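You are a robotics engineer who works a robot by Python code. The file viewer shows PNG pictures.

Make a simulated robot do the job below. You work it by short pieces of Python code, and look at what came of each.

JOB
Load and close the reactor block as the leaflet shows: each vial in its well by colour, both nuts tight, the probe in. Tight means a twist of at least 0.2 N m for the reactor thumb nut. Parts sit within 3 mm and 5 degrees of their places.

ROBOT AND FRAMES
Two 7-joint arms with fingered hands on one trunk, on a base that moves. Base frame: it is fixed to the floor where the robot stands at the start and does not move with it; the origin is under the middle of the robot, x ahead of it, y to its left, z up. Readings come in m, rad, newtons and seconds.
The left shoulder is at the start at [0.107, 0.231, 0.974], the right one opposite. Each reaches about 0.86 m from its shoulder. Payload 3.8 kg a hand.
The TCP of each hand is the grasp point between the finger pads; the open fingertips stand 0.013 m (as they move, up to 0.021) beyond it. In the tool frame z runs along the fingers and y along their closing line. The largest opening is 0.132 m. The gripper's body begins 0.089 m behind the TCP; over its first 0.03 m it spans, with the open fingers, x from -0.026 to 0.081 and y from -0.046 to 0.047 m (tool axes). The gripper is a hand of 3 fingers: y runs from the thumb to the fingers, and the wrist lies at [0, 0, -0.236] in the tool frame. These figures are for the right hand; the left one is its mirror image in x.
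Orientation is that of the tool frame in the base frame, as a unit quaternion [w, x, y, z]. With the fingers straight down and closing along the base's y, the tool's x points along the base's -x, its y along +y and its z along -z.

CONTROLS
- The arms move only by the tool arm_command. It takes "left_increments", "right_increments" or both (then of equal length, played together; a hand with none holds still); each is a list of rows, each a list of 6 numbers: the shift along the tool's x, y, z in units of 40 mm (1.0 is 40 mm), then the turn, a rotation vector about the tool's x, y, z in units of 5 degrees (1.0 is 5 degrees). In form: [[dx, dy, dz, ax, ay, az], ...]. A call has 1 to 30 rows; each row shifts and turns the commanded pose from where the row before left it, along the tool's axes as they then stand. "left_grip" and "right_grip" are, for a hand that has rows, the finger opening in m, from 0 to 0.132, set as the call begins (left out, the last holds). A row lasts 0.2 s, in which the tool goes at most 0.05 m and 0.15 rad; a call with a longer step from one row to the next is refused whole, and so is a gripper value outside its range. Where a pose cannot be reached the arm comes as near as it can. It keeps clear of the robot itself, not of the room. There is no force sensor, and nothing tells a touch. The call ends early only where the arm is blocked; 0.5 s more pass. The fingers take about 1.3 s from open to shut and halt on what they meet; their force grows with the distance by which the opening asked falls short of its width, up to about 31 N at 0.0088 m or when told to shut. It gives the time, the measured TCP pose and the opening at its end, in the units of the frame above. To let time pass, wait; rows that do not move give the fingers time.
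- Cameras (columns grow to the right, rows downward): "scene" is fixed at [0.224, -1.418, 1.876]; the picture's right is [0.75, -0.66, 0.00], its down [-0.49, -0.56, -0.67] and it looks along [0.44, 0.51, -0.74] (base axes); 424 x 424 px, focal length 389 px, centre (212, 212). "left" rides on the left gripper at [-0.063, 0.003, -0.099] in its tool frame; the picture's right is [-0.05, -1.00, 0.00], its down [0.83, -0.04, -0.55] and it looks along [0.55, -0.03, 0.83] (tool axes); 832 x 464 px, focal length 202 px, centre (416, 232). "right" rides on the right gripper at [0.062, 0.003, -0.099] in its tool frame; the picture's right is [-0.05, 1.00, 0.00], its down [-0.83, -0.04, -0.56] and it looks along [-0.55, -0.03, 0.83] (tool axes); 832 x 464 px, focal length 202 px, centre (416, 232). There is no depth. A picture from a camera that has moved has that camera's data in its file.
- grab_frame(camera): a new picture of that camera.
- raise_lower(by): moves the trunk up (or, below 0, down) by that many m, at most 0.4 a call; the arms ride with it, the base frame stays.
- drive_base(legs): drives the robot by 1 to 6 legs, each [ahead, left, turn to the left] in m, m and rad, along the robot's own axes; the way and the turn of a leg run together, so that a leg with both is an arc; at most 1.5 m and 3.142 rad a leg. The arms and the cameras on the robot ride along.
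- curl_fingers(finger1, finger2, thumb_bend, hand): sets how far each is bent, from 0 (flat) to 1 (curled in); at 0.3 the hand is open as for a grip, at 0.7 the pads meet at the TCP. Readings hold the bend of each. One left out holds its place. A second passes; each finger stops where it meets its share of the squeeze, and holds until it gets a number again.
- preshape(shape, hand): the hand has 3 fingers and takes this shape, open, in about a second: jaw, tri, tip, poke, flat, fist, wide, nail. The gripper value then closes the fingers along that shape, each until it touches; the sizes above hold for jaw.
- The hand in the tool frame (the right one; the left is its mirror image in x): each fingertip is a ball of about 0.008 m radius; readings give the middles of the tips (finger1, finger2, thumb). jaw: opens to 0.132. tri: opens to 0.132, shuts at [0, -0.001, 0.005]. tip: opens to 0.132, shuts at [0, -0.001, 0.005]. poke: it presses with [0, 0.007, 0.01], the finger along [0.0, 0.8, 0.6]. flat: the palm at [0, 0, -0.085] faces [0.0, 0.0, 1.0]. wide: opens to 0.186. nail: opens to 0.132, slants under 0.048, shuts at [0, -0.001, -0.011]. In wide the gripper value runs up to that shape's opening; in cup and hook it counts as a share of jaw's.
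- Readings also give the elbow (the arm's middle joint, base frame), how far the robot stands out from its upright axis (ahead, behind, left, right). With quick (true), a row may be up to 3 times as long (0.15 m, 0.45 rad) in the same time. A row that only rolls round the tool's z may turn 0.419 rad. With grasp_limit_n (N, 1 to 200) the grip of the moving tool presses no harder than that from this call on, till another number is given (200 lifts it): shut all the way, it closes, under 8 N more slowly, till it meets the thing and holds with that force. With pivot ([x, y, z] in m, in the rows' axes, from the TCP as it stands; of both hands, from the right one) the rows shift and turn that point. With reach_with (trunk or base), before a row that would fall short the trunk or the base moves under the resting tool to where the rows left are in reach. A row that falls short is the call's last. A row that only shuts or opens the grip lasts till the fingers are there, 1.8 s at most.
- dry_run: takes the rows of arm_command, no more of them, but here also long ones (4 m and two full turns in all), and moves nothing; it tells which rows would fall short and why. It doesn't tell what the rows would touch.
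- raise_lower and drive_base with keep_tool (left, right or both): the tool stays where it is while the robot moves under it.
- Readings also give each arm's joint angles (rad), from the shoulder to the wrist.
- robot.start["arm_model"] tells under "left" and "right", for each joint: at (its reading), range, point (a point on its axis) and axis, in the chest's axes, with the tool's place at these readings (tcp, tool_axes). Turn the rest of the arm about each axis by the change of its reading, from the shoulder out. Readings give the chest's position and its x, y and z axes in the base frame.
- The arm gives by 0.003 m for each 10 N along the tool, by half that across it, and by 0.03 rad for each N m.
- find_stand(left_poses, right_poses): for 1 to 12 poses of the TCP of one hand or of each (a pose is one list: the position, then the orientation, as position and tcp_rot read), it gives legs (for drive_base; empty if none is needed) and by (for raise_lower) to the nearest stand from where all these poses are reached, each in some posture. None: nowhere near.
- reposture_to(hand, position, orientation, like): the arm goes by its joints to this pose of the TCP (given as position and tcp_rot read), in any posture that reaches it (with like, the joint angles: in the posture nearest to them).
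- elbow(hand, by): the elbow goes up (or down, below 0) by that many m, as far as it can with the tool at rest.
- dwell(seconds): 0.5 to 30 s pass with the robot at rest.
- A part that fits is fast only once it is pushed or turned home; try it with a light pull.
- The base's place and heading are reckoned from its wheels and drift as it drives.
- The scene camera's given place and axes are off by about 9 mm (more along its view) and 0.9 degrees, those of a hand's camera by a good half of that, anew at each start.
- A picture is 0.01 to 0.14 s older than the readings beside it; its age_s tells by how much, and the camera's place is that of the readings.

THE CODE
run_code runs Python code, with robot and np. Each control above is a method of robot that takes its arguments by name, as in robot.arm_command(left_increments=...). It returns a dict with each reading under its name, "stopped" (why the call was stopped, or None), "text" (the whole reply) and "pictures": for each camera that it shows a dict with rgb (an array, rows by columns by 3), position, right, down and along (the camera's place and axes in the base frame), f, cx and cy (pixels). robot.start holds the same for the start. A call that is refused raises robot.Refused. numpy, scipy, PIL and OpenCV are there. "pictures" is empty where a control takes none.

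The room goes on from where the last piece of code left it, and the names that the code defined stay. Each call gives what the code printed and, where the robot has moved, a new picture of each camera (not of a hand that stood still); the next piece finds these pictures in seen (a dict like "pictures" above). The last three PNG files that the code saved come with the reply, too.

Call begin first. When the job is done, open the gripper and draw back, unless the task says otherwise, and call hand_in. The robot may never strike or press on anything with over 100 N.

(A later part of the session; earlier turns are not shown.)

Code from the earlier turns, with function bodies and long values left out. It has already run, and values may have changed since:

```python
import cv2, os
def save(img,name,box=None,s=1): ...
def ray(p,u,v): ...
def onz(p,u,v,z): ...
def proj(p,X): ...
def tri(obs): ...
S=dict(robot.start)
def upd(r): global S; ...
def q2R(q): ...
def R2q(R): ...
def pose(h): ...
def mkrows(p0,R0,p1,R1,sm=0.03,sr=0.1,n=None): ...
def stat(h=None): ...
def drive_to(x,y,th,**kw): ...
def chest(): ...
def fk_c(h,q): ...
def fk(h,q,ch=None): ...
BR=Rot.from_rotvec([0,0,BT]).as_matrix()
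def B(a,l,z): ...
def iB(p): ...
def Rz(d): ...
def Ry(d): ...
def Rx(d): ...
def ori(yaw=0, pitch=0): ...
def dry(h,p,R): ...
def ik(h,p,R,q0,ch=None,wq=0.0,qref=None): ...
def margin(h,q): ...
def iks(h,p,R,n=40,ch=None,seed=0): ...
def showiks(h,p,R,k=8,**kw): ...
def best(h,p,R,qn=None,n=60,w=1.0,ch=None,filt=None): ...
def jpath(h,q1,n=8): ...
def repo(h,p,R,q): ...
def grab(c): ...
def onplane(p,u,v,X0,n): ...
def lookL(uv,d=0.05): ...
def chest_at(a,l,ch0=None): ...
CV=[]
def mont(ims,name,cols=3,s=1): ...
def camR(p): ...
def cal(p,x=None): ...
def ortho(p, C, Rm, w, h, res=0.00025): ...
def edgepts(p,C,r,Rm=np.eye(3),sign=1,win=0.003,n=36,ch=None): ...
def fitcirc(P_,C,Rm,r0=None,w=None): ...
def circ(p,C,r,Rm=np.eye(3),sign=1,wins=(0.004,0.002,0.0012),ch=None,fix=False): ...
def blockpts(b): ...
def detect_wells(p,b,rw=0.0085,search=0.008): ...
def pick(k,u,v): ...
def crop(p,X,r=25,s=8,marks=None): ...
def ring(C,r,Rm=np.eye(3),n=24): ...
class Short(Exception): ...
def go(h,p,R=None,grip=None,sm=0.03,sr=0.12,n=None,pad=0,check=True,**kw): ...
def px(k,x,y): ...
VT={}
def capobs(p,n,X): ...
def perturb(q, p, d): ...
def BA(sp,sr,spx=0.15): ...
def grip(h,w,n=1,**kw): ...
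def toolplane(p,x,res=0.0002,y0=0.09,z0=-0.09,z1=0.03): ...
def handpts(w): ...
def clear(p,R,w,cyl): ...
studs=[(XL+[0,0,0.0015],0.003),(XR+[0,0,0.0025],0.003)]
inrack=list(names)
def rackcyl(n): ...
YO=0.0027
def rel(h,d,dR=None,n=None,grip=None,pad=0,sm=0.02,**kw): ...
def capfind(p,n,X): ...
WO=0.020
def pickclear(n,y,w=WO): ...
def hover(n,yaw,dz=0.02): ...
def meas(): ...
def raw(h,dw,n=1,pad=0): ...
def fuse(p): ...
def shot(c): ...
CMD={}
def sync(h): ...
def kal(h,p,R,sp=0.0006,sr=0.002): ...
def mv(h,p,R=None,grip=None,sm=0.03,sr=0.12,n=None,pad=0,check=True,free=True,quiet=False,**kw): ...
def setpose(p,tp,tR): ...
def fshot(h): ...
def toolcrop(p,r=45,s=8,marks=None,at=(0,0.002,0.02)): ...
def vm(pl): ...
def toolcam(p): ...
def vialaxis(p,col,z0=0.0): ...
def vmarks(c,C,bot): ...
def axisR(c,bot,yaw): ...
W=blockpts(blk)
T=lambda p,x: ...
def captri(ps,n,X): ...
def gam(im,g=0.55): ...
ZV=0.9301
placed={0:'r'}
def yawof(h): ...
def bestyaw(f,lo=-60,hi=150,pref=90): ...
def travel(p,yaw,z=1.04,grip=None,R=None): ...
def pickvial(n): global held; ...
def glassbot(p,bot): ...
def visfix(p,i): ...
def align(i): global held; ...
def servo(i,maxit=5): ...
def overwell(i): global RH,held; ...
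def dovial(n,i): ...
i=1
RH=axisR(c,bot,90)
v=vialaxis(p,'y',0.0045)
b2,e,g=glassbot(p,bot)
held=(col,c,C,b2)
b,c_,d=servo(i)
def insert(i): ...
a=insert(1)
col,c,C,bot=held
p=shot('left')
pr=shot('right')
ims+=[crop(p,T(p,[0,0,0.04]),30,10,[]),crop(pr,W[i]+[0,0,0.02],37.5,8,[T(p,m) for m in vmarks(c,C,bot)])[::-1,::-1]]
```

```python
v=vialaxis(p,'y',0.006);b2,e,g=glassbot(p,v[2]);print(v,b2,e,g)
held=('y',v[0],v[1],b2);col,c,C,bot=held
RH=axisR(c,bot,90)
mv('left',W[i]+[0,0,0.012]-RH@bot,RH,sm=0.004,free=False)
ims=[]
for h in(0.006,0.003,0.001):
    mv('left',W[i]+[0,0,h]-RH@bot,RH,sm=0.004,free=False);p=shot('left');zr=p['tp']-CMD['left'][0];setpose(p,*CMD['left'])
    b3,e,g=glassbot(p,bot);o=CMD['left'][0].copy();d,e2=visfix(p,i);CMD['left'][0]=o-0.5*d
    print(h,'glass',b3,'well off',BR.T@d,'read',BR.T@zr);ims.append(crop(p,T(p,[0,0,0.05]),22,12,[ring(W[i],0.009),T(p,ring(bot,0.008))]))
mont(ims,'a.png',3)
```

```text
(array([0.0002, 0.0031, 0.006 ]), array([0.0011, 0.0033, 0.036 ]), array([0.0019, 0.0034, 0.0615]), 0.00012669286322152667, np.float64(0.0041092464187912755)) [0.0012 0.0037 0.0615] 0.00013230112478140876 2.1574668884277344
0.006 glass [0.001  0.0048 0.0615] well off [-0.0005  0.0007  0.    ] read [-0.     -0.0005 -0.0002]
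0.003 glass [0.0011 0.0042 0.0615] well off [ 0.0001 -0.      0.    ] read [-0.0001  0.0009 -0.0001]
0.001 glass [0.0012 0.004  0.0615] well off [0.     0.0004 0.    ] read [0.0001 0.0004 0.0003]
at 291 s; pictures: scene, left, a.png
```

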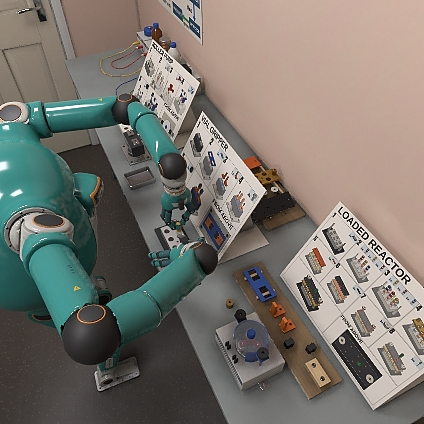

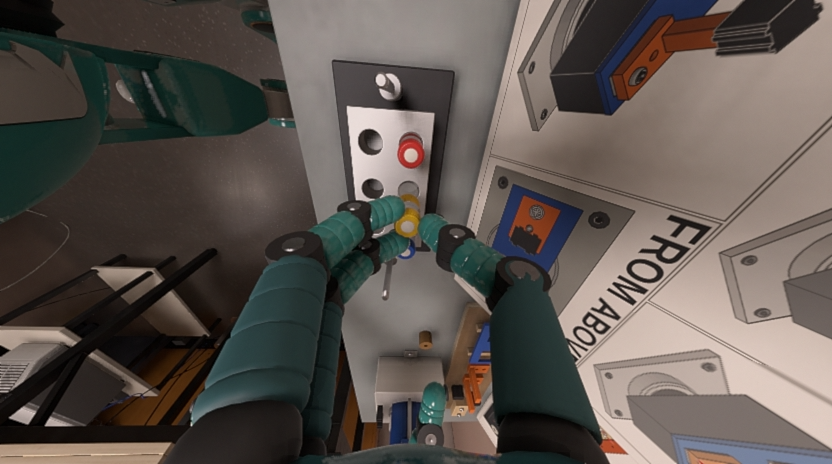

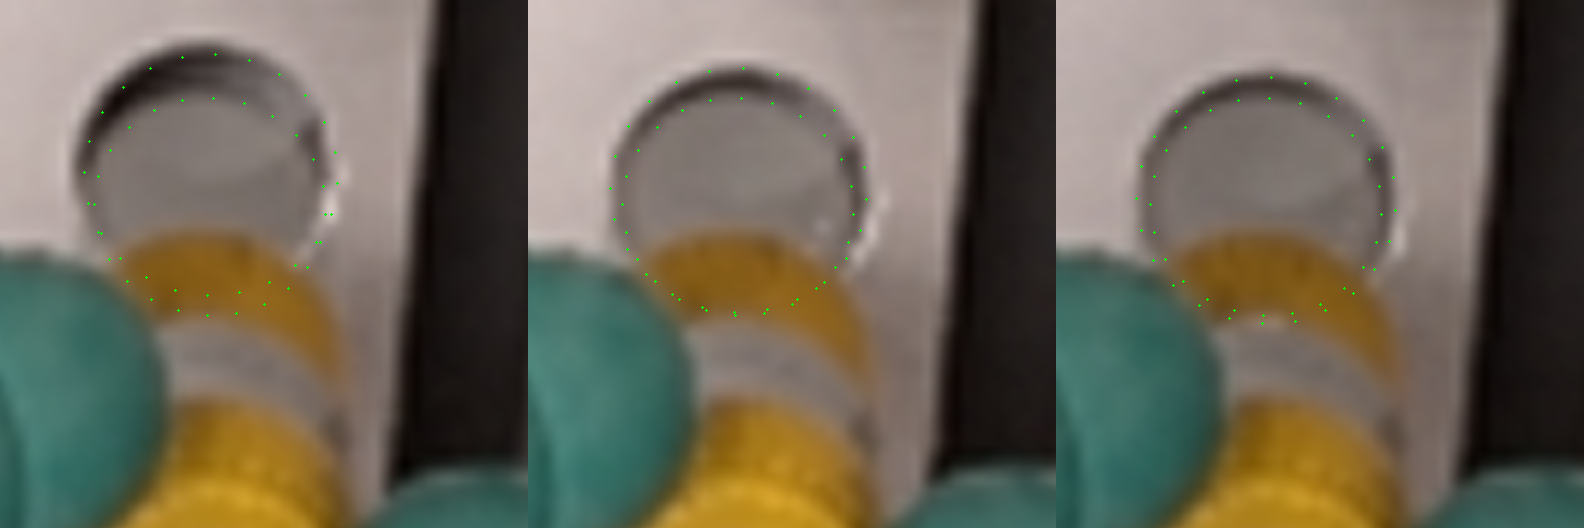

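```python
CMD['left'][0]=CMD['left'][0]-BR@[0,0.0005,0]
def insert(i):
    col,c,C,bot=held[:4]
    p=shot('left');c0=vialaxis(p,col,c[2])
    for depth in(0.002,0.005,0.013,0.0200):
        mv('left',W[i]+[0,0,-depth]-RH@bot,RH,sm=0.003,free=False)
        p=shot('left');v=vialaxis(p,col,c[2]);er=BR.T@(p['tp']-CMD['left'][0]);print(' ',depth,v[0],v[1],'pose err',er)
        assert er[2]<0.0022,'blocked'
    grip('left',0.017,n=2)
    mv('left',CMD['left'][0]+[0,0,0.035],sm=0.01);p=fshot('left');placed[i]=col
    X=np.r_[W[i][:2],ZV];cc,r,e=capfind(p,col,X);print(' seated off',BR.T@(cc-X),r)
    return crop(p,X,40,7,[ring(X,0.004)])
a=insert(1);pr=shot('right');mont([a,crop(pr,W[1]+[0,0,0.02],35,8,[])[::-1,::-1]],'a.png',2)
```

```text
0.002 [0.0001 0.003  0.006 ] [0.0012 0.0033 0.036 ] pose err [-0.0005  0.0007 -0.0001]
  0.005 [0.0001 0.003  0.006 ] [0.0012 0.0034 0.036 ] pose err [ 0.0001  0.0011 -0.0016]
  0.013 [0.0002 0.003  0.006 ] [0.0013 0.0034 0.036 ] pose err [-0.0011  0.0019 -0.0003]
  0.02 [0.0001 0.003  0.006 ] [0.0012 0.0034 0.036 ] pose err [ 0.0005  0.0005 -0.0007]
 seated off [-0.0011 -0.0011  0.    ] 0.004100281974883969
at 296 s; pictures: scene, left, a.png
```

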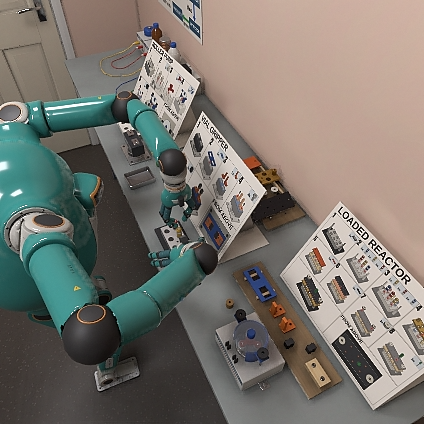

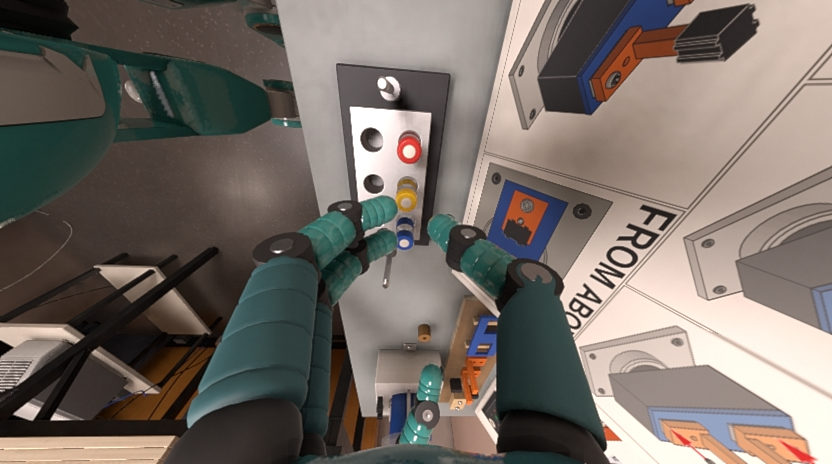

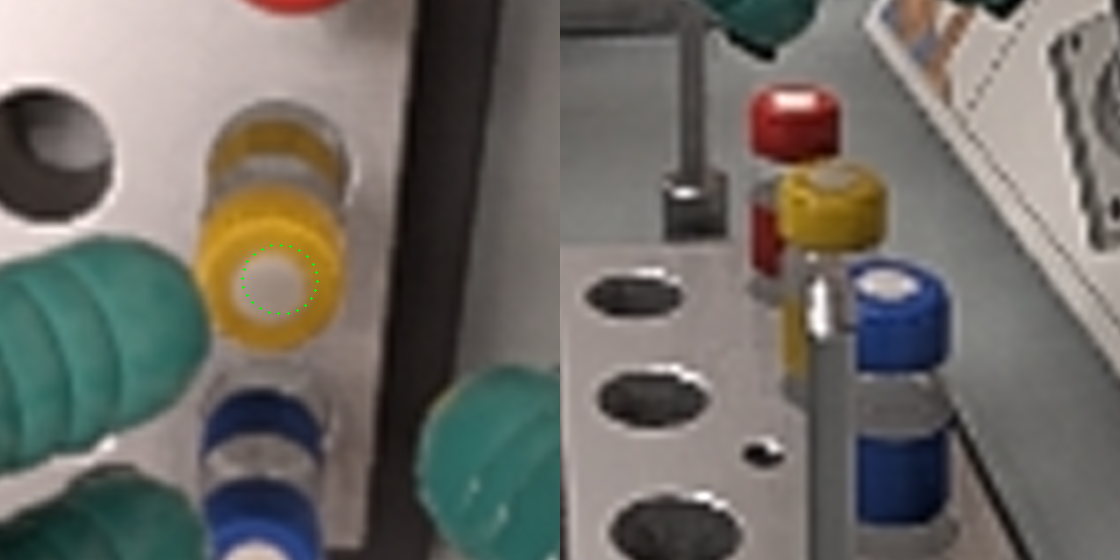

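```python
def vialaxis2(p,col):
    v=vialaxis(p,col,0.0);z0=float(np.clip((0.0006-v[0][0])/0.62,-0.002,0.008))
    return vialaxis(p,col,z0)
def pickvial(n):
    global held
    yaw,cl=bestyaw(lambda y:pickclear(n,y));print('pick',n,'yaw',yaw,'clear',cl);assert cl>0.003
    R=ori(yaw);off=-R@[0,YO,0]
    travel(VT[n]+off,yaw,grip=WO)
    mv('left',VT[n]+off+[0,0,0.035],R);p=fshot('left');c1,r,e=capfind(p,n,VT[n])
    mv('left',VT[n]+off+[0,0,0.018],R);p=fshot('left');c2,r,e=capfind(p,n,VT[n]);print(' cap',BR.T@(c1-VT[n]),BR.T@(c2-VT[n]),r)
    assert np.linalg.norm(c2-VT[n])<0.002 and abs(r-0.0041)<0.0004
    mv('left',c2+off-[0,0,0.0005],R,sm=0.008);p=fshot('left');c,r,e=capfind(p,n,VT[n]);ct=p['tR'].T@(c-p['tp']);print(' in tool',ct)
    assert np.linalg.norm(ct-[0,YO,0])<0.0016
    print(' grip',grip('left',0.0,grasp_limit_n=7));assert 0.004<S['left_grip_width']<0.011
    for dz in(0.005,0.008,0.012):
        mv('left',CMD['left'][0]+[0,0,dz],sm=0.003,free=False);p=shot('left');v=vialaxis2(p,n[0]);print('  lift',v[0],v[1],S['left_grip_width'])
        assert v[0][2]<0.0035,'slipping'
    mv('left',np.r_[CMD['left'][0][:2],1.02],sm=0.02)
    inrack.remove(n);p=fshot('left');held=(n[0],)+vialaxis2(p,n[0]);print(' axis',held[1:],S['left_grip_width'])
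    return toolcrop(p,40,7,vmarks(*held[1:4]))
def overwell(i):
    global held,RH
    cyl=studs+[(np.r_[W[j][:2],ZV],0.0082) for j in placed]
    yaw,cl=bestyaw(lambda y:clear(np.r_[W[i][:2],ZV]-ori(y)@np.array([0,0.0027,0]),ori(y),0.016,cyl));print('well',i,'yaw',yaw,'clear',cl);assert cl>0.003
    travel(W[i],yaw)
    p=fshot('left');v=vialaxis2(p,held[0]);col=held[0];print(' axis',v[:3]);assert np.linalg.norm(v[0]-held[1])<0.0015
    c,C,bot=[(v[k]+held[1+k])/2 for k in range(3)]
    RH=axisR(c,bot,yaw)
    mv('left',W[i]+[0,0,0.042]-RH@bot,RH);fshot('left')
    mv('left',W[i]+[0,0,0.013]-RH@bot,RH,sm=0.01);p=fshot('left')
    b2,e,g=glassbot(p,bot);d,e2=visfix(p,i);print(' glass',b2,'band',bot,'e %.5f g %.1f'%(e,g),'well off',BR.T@d)
    assert np.linalg.norm(b2-bot)<0.002
    held=(col,c,C,b2);bot=b2;ims=[]
    for h in(0.008,0.005,0.002):
        mv('left',W[i]+[0,0,h]-RH@bot,RH,sm=0.004,free=False);p=shot('left');zr=p['tp']-CMD['left'][0];setpose(p,*CMD['left'])
        o=CMD['left'][0].copy();d,e2=visfix(p,i);CMD['left'][0]=o-0.5*d
        print(h,'well off',BR.T@d,'read',BR.T@zr)
    CMD['left'][0]=CMD['left'][0]+RH@[0.0003,0,0]
    pr=shot('right')
    return crop(p,T(p,[0,0,0.04]),28,10,[ring(W[i],0.009),T(p,ring(bot,0.008))]),crop(pr,W[i]+[0,0,0.02],35,8,[])[::-1,::-1]
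a=pickvial('bB');b,c_=overwell(3);mont([a,b,c_],'a.png',3)
```

```text
pick bB yaw 90.0 clear 0.008
 cap [ 0.0002 -0.0011  0.    ] [ 0.     -0.0012  0.    ] 0.004046898115218866
 in tool [-0.0002  0.0028 -0.0007]
 grip 0.0089
  lift [0.0006 0.0031 0.0003] [0.0002 0.0028 0.0303] 0.0094
  lift [0.0006 0.0031 0.0003] [0.0002 0.0028 0.0303] 0.0094
  lift [0.0006 0.0032 0.0003] [0.0001 0.0027 0.0303] 0.0094
 axis (array([0.0006, 0.0032, 0.0003]), array([0.0001, 0.0028, 0.0303]), array([-0.0003,  0.0024,  0.0558]), 0.00011328816493806279, np.float64(0.004130151400172567)) 0.0094
well 3 yaw 32.5 clear 0.007135037218108587
  mv err [0.002  0.0002 0.0022] deg 0.4
  mv err [-0.0035 -0.0003 -0.0002] deg 0.3
 axis (array([0.0006, 0.0032, 0.0002]), array([0.0002, 0.0022, 0.0302]), array([-0.0002,  0.0013,  0.0557]))
 glass [0.0001 0.0013 0.0557] band [-0.0002  0.0019  0.0557] e 0.00011 g 2.0 well off [0.0002 0.0001 0.    ]
0.008 well off [-0.0004 -0.      0.    ] read [0.0007 0.0003 0.0001]
0.005 well off [-0.0003  0.0002  0.    ] read [ 0.     -0.0003  0.0006]
0.002 well off [-0.0003  0.0001  0.    ] read [-0.      0.0001 -0.0013]
at 319 s; pictures: scene, left, a.png
```

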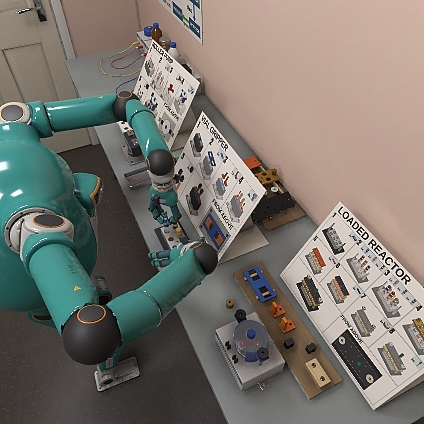

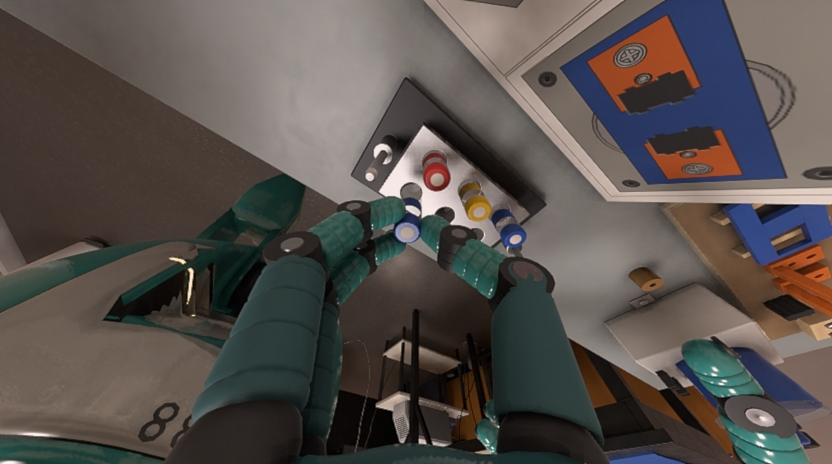

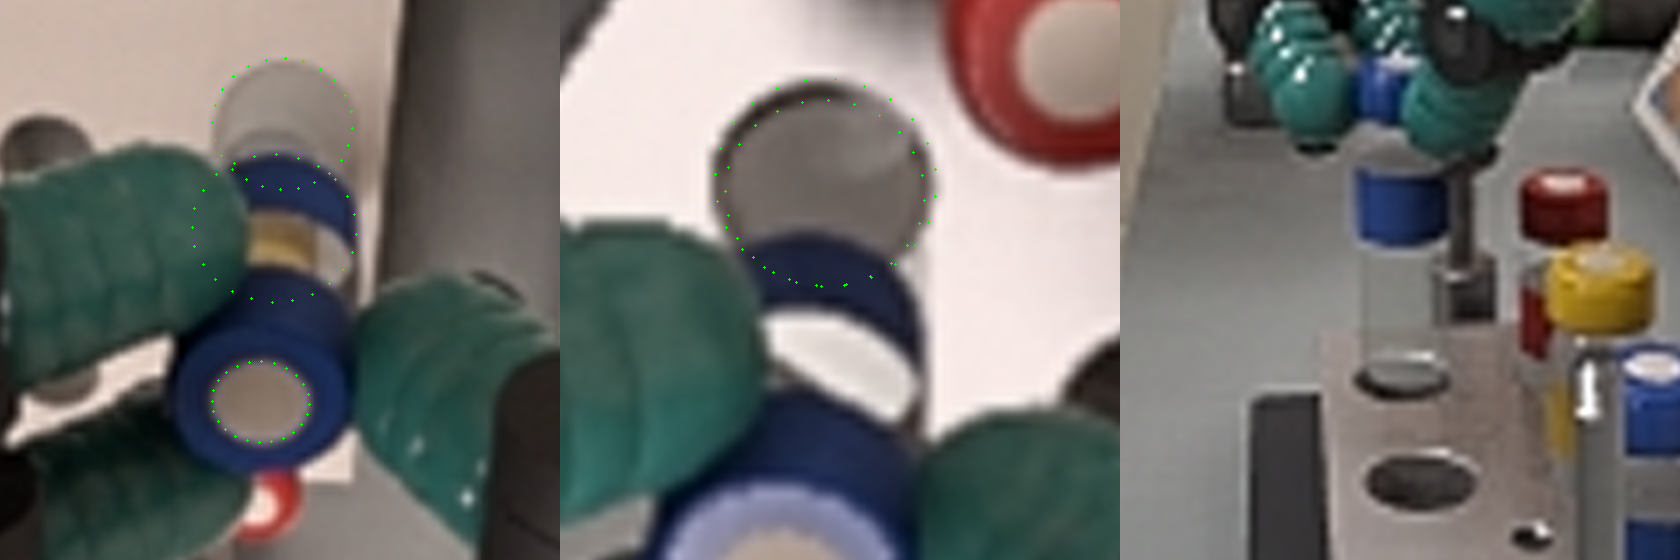

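```python
z=insert(3)
a=pickvial('rB');b,c_=overwell(4);mont([z,a,b,c_],'a.png',4,0.75)
```

```text
0.002 [0.0006 0.0032 0.0002] [0.0001 0.0026 0.0302] pose err [0.0008 0.0003 0.0003]
  0.005 [0.0006 0.0032 0.0002] [0.0002 0.0023 0.0302] pose err [ 0.0002 -0.0008  0.0006]
  0.013 [0.0006 0.0032 0.0002] [0.0005 0.0022 0.0302] pose err [-0.0003 -0.0002 -0.0004]
  0.02 [0.0005 0.0031 0.0002] [0.0007 0.002  0.0302] pose err [ 0.0001 -0.0001  0.0001]
 seated off [-0.0003  0.0002  0.    ] 0.0039366137372868265
pick rB yaw 90.0 clear 0.008
 cap [-0.0002 -0.0007  0.    ] [-0.0002 -0.      0.    ] 0.004063918653998278
 in tool [-0.0009  0.0022 -0.0004]
 grip 0.0057
  lift [0.0007 0.0027 0.0017] [0.0007 0.0019 0.0317] 0.0069
  lift [0.0007 0.0025 0.0014] [0.0005 0.002  0.0314] 0.007
  lift [0.0007 0.0025 0.0013] [0.0005 0.002  0.0313] 0.007
 axis (array([0.0007, 0.0025, 0.0013]), array([0.0005, 0.0018, 0.0313]), array([0.0003, 0.0012, 0.0568]), 0.00016032809037219362, np.float64(0.004085382405972049)) 0.007
well 4 yaw 140.0 clear 0.006007407233558663
  mv err [ 0.0012 -0.0022 -0.0019] deg 0.3
 axis (array([0.0007, 0.0027, 0.0013]), array([0.0006, 0.0013, 0.0313]), array([0.0005, 0.0002, 0.0568]))
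 glass [0.0007 0.0004 0.0568] band [0.0004 0.0007 0.0568] e 0.00012 g 1.1 well off [-0.0002  0.0001  0.    ]
0.008 well off [ 0.0002 -0.0001  0.    ] read [-0.0009  0.0002  0.0007]
0.005 well off [-0.0008  0.0002  0.    ] read [-0.0002 -0.0002  0.002 ]
0.002 well off [-0.0001 -0.0002  0.    ] read [-0.0001  0.0004  0.0007]
at 346 s; pictures: scene, left, a.png
```

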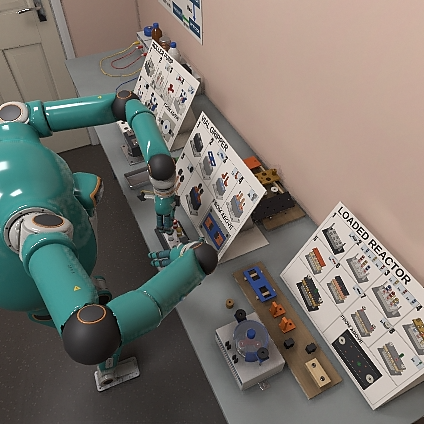

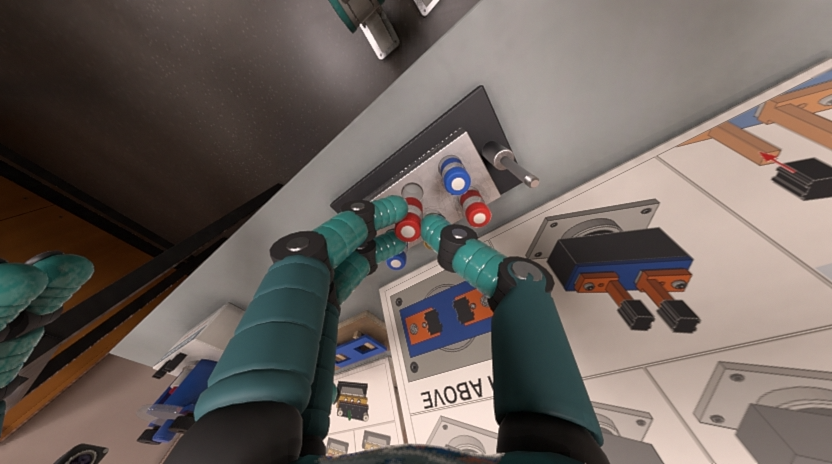

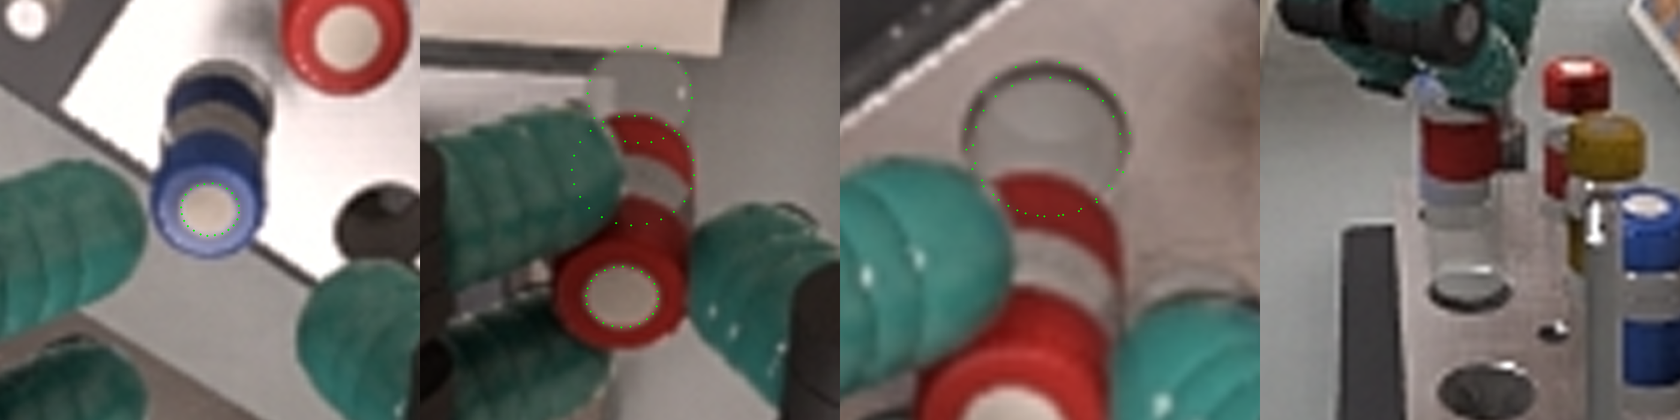

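```python
z=insert(4)
a=pickvial('yB');b,c_=overwell(5);mont([z,a,b,c_],'a.png',4,0.75)
```

```text
0.002 [0.0007 0.0026 0.0013] [0.0006 0.0015 0.0313] pose err [-0.0009  0.0006  0.0023]
Traceback (most recent call last):
  File "code58", line 2, in <module>
    z=insert(4)
  File "code55", line 9, in insert
    assert er[2]<0.0022,'blocked'
           ^^^^^^^^^^^^
AssertionError: blocked
at 347 s; pictures: scene, left
```

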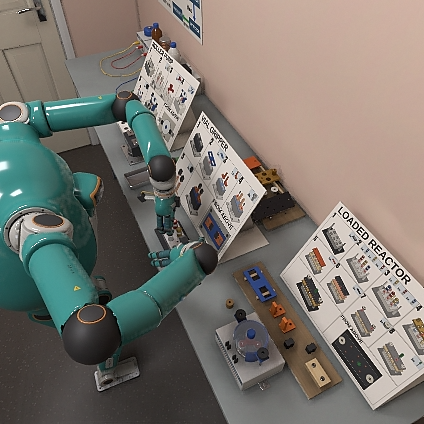

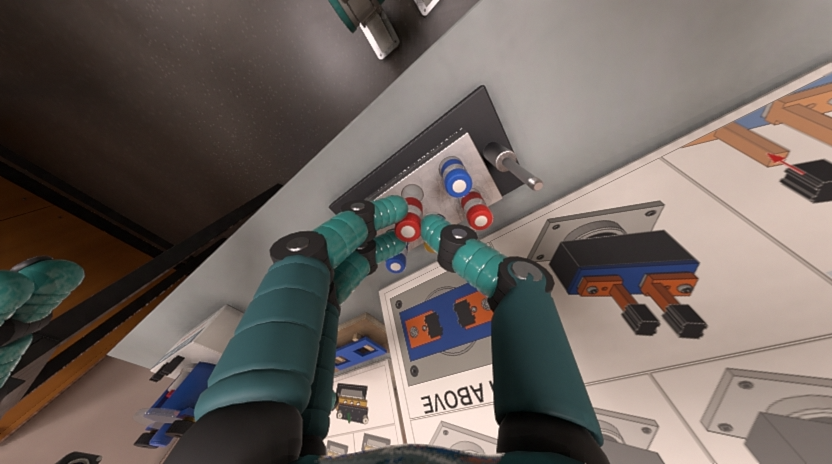

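```python
i=4;p=shot('left');pr=shot('right');col,c,C,bot=held
mont([crop(p,T(p,[0,0,0.045]),24,12,[]),crop(pr,W[i]+[0,0,0.01],24,12,[])[::-1,::-1]],'a.png',2)
```

```text
at 347 s; pictures: a.png
```

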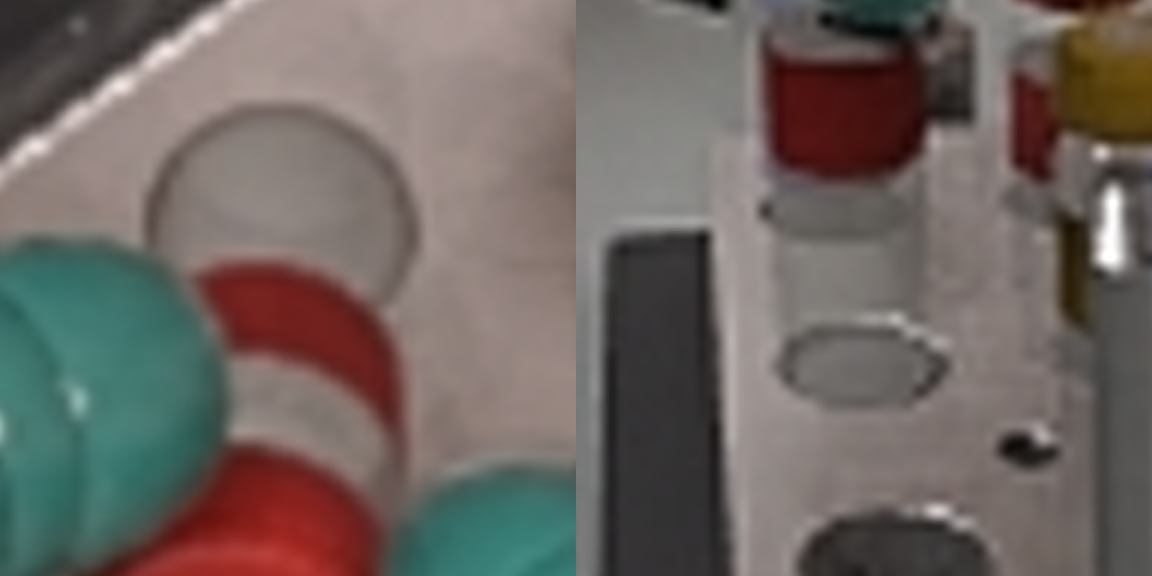

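```python
CMD['left'][0]=CMD['left'][0]+RH@[-0.0003,0,0]+[0,0,0.001]
def insert(i,depths=(0.002,0.005,0.013,0.0200)):
    col,c,C,bot=held[:4]
    for depth in depths:
        mv('left',W[i]+[0,0,-depth]-RH@bot,RH,sm=0.003,free=False)
        p=shot('left');v=vialaxis(p,col,c[2]);er=BR.T@(p['tp']-CMD['left'][0]);print(' ',depth,v[0],v[1],'pose err',er)
        assert er[2]<0.0022,'blocked'
    grip('left',0.016,n=2)
    mv('left',CMD['left'][0]+[0,0,0.035],sm=0.01);p=fshot('left');placed[i]=col
    X=np.r_[W[i][:2],ZV];cc,r,e=capfind(p,col,X);print(' seated off',BR.T@(cc-X),r)
    return crop(p,X,40,7,[ring(X,0.004)])
z=insert(4,(0.003,0.006,0.013,0.02))
a=pickvial('yB');b,c_=overwell(5);mont([z,a,b,c_],'a.png',4,0.75)
```

```text
0.003 [0.0006 0.0026 0.0013] [0.0006 0.0015 0.0313] pose err [ 0.0003 -0.0004 -0.0003]
  0.006 [0.0006 0.0026 0.0013] [0.0006 0.0014 0.0313] pose err [-0.0011 -0.0002 -0.0004]
  0.013 [0.0006 0.0026 0.0013] [0.0006 0.0015 0.0313] pose err [-0.0006 -0.0006 -0.0003]
  0.02 [0.0006 0.0026 0.0013] [0.0006 0.0018 0.0313] pose err [-0.0008 -0.0017  0.0002]
 seated off [ 0.0002 -0.0014  0.    ] 0.004114174419168465
pick yB yaw 90.0 clear 0.008
 cap [-0.0002  0.0003  0.    ] [-0.0003  0.0008  0.    ] 0.0039579617657170725
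 in tool [-0.0002  0.0023 -0.0003]
 grip 0.0065
  lift [ 0.0006  0.0035 -0.0001] [0.     0.0028 0.0299] 0.0061
  lift [ 0.0006  0.0035 -0.0002] [-0.0001  0.0027  0.0298] 0.0061
  lift [ 0.0006  0.0036 -0.0001] [-0.      0.0023  0.0299] 0.006
 axis (array([ 0.0006,  0.0036, -0.0002]), array([-0.0001,  0.0026,  0.0298]), array([-0.0006,  0.0017,  0.0553]), 0.00014968814566288825, np.float64(0.0039345886110652446)) 0.006
well 5 yaw 140.0 clear 0.006007407233558729
 axis (array([ 0.0006,  0.0028, -0.0003]), array([0.0005, 0.002 , 0.0297]), array([0.0004, 0.0013, 0.0552]))
 glass [0.0006 0.0015 0.0553] band [-0.0001  0.0015  0.0553] e 0.00014 g 1.2 well off [-0.0005  0.0002  0.    ]
0.008 well off [ 0.0006 -0.      0.    ] read [-0.0009 -0.0001  0.0009]
0.005 well off [0.0004 0.0001 0.    ] read [-0.0007  0.0005  0.0012]
0.002 well off [0.0003 0.0001 0.    ] read [-0.0009 -0.0002  0.0003]
at 376 s; pictures: scene, left, a.png
```

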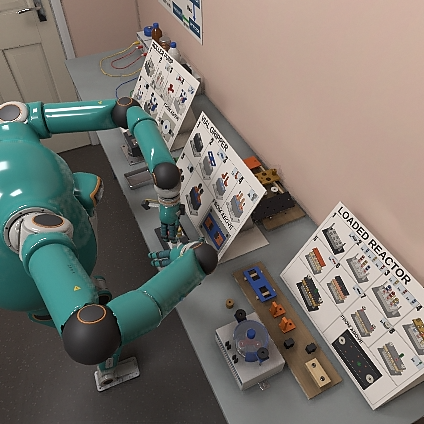

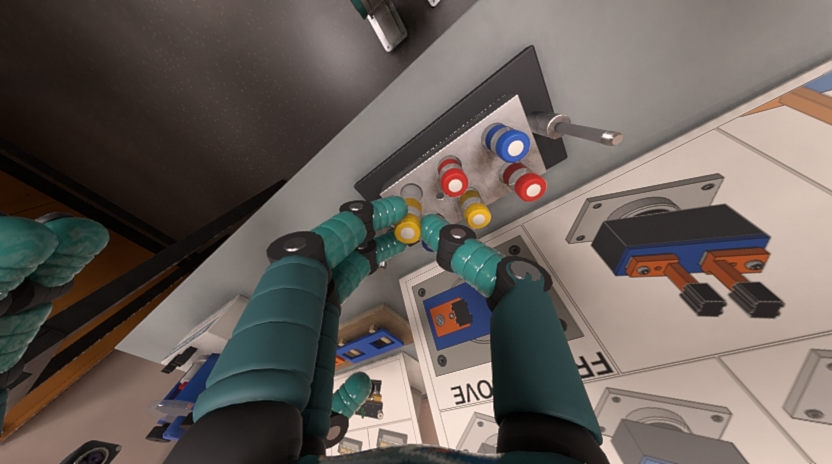

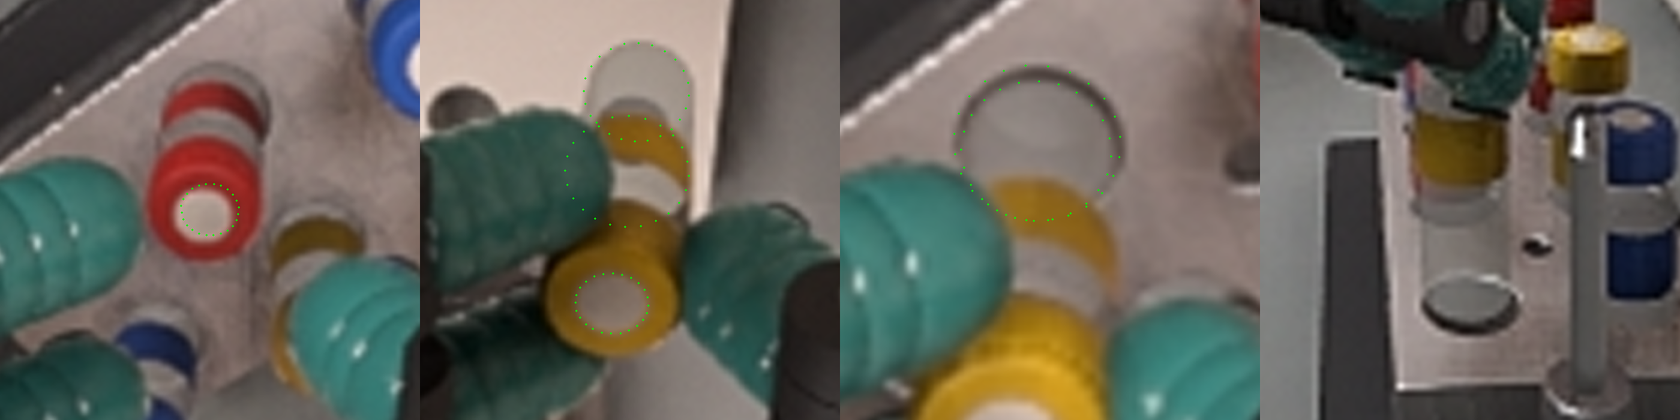

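```python
CMD['left'][0]=CMD['left'][0]+[0,0,0.0006]
z=insert(5)
mv('left',np.r_[CMD['left'][0][:2],1.0])
VV=[]
for yaw,l in((140,-0.01),(70,-0.01),(0,-0.01),(-70,-0.01)):
    mv('left',B(0.075,l,0.985),ori(yaw));VV.append(fshot('left'))
for i in range(6):
    X,e=captri(VV,placed[i],np.r_[W[i][:2],ZV]);print(i,placed[i],iB(X),'off',BR.T@(X-W[i]),np.round(e,4))
mont([p['rgb'][60:260,280:560] for p in VV],'a.png',2,2.8)
```

```text
0.002 [ 0.0006  0.0028 -0.0002] [0.0007 0.0023 0.0298] pose err [-0.0004  0.0004 -0.0012]
  0.005 [ 0.0006  0.0028 -0.0002] [0.0007 0.0026 0.0298] pose err [-0.0009  0.0009 -0.0004]
  0.013 [ 0.0006  0.0028 -0.0002] [0.0007 0.0023 0.0298] pose err [-0.0005  0.001   0.0003]
  0.02 [ 0.0006  0.0028 -0.0002] [0.0007 0.0026 0.0298] pose err [-0.001   0.0004  0.0006]
 seated off [ 0.     -0.0006  0.    ] 0.004041611476118374
0 r [0.0921 0.0273 0.9299] off [0.0003 0.0007 0.0343] [0.0005 0.0005 0.0006 0.0006]
1 y [ 0.0903 -0.009   0.9314] off [-0.0007  0.0004  0.0358] [0.0005 0.0004 0.0005 0.0006]
2 b [ 0.0893 -0.0457  0.9314] off [-0.001  -0.0004  0.0358] [0.0014 0.0013 0.0007 0.0003]
3 b [0.0623 0.028  0.9278] off [0.0005 0.0008 0.0322] [0.0006 0.0012 0.0021 0.0012]
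4 r [ 0.0604 -0.0094  0.931 ] off [-0.0006 -0.0006  0.0354] [0.0005 0.0004 0.0005 0.0005]
5 y [ 0.0602 -0.0443  0.9301] off [-0.0001  0.0004  0.0345] [0.0006 0.0007 0.0016 0.0012]
at 390 s; pictures: scene, left, a.png
```

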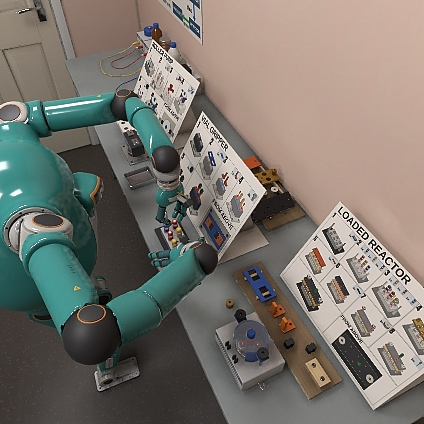

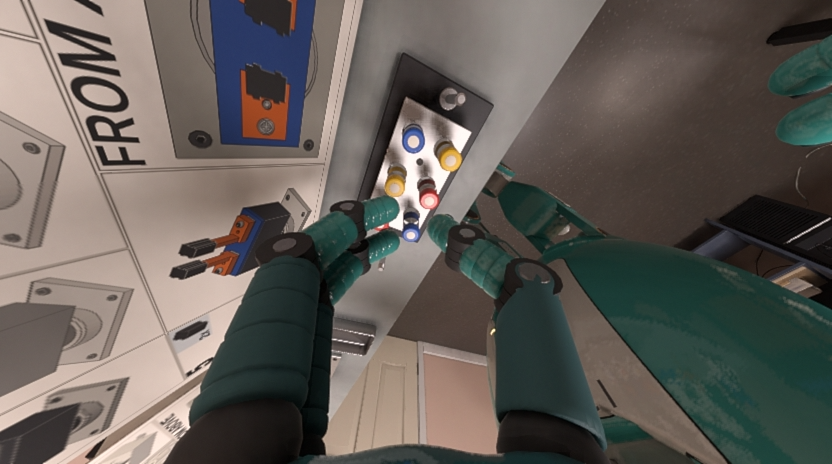

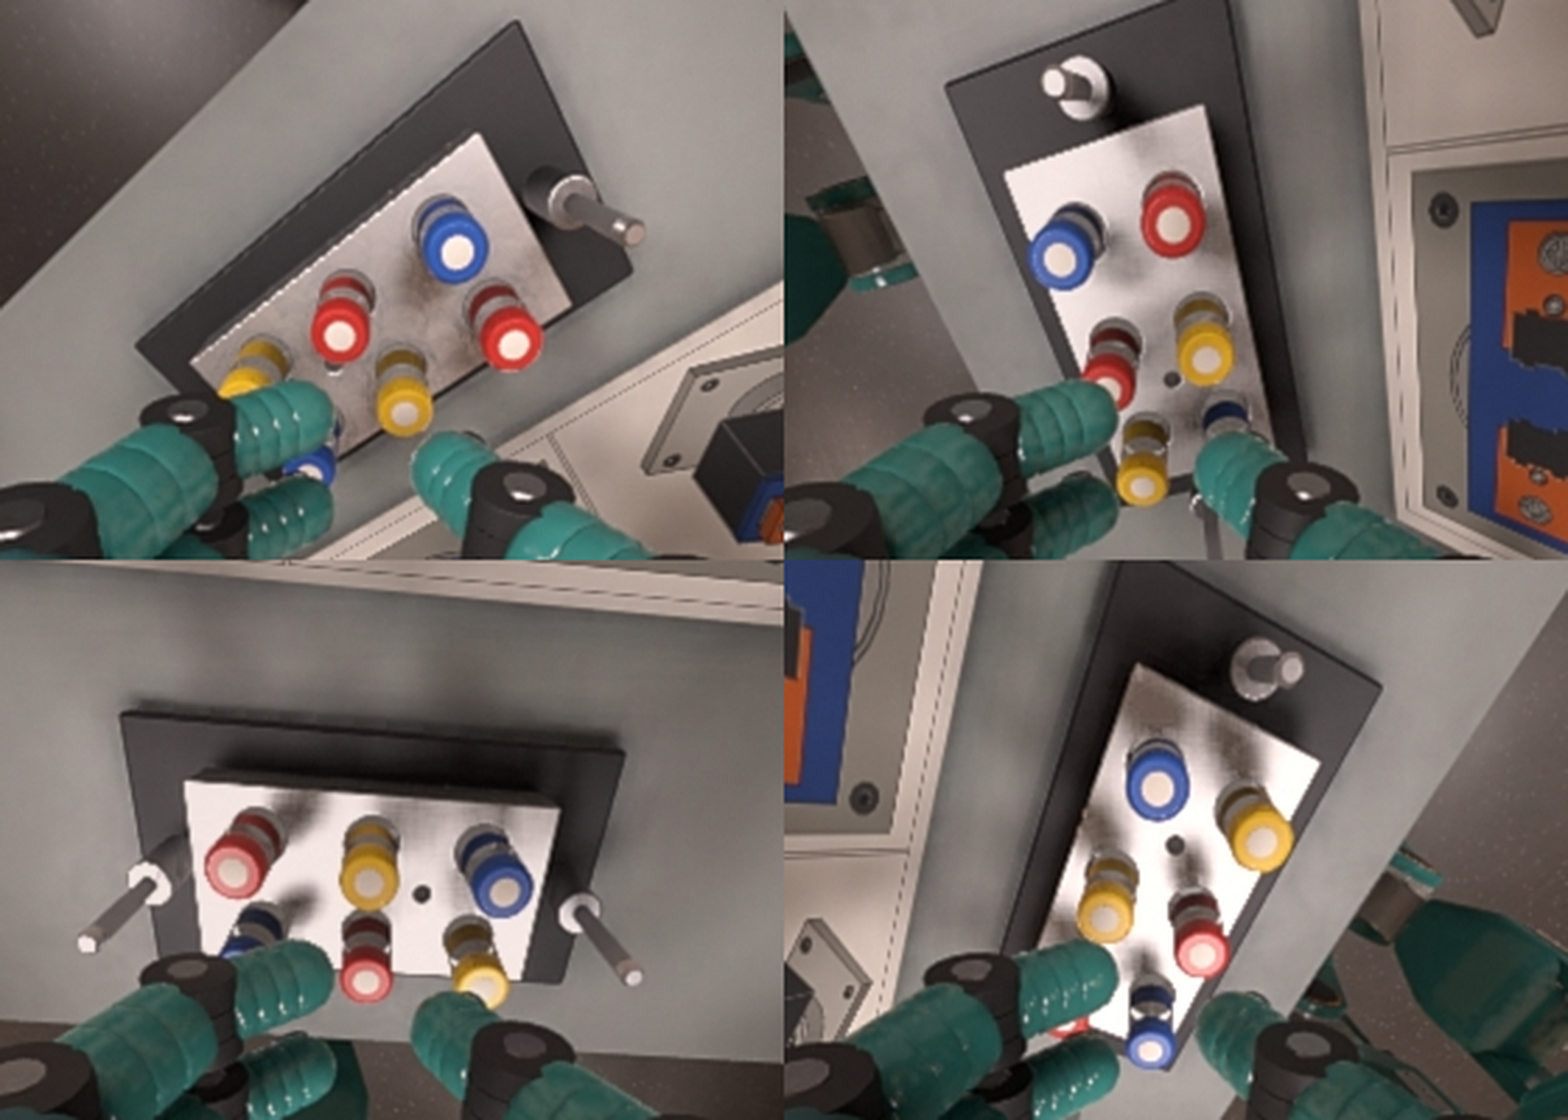

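```python
mv('left',B(0.06,0.1,1.1),ori(0));mv('left',B(0.0,0.45,1.2),ori(0),grip=0.1)
pr=shot('right');q=cal(pr);bx=iB(np.r_[S['robot x, y, heading'][:2],0]);print('base',bx)
ims=pr['rgb'].copy()
for z in np.arange(0.2,1.35,0.1):
    for da in np.arange(0.0,0.31,0.05):
        u,v=proj(q,B(bx[0]+da,bx[1],z));cv2.circle(ims,(int(u),int(v)),1,(255,255,0) if abs(da-0.15)>0.01 else (255,0,0),-1)
    u,v=proj(q,B(bx[0]+0.3,bx[1],z));cv2.putText(ims,'%.1f'%z,(int(u)-25,int(v)+3),0,0.35,(255,0,255))
save(ims,'a.png',(330,0,832,464),2.6)
```

```text
base [-0.2818  0.1356  0.    ]
at 396 s; pictures: scene, left, a.png
```

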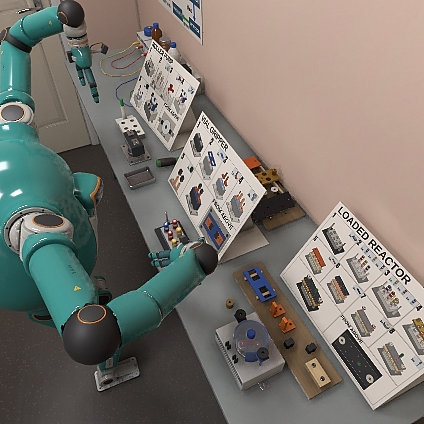

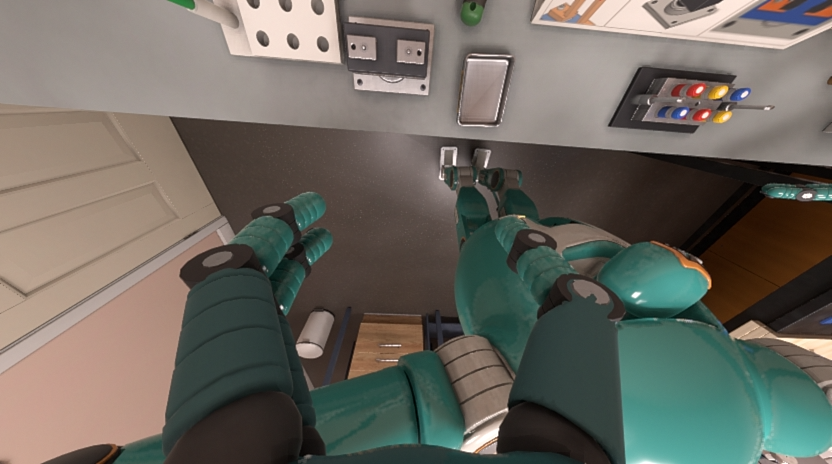

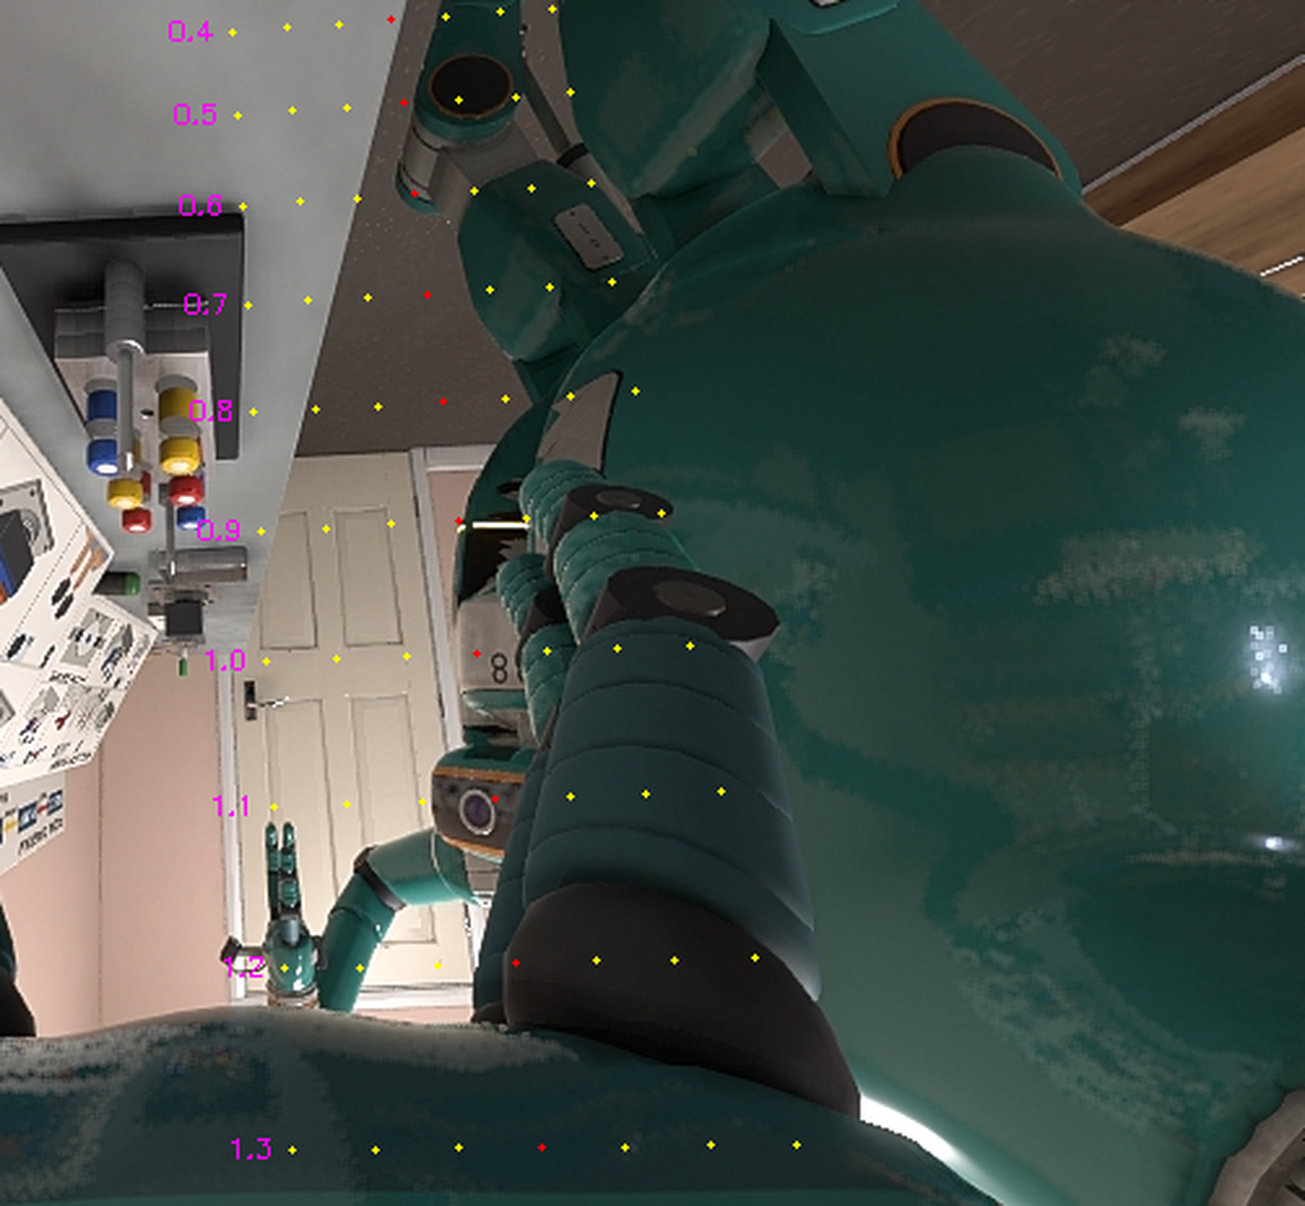

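```python
def bodygrid(p,name):
    q=cal(p);ims=p['rgb'].copy()
    for z in np.arange(0.1,1.25,0.1):
        for dl in np.arange(-0.35,0.351,0.05):
            u,v=proj(q,B(bx[0],bx[1]+dl,z));cv2.circle(ims,(int(u),int(v)),1,(255,255,0) if abs(abs(dl)-0.2)>0.01 else (255,0,0),-1)
        u,v=proj(q,B(bx[0],bx[1]+0.35,z));cv2.putText(ims,'%.1f'%z,(int(u)-25,int(v)+3),0,0.35,(255,0,255))
    save(ims,name,None,1.8)
mv('left',B(0.1,0.36,1.02),ori(0,-10),grip=0.132)
p=shot('left');bodygrid(p,'a.png');bodygrid(CV[0],'b.png')
mv('left',B(0.05,0.45,1.2),ori(0))
```

```text
at 400 s; pictures: scene, left, a.png, b.png
```

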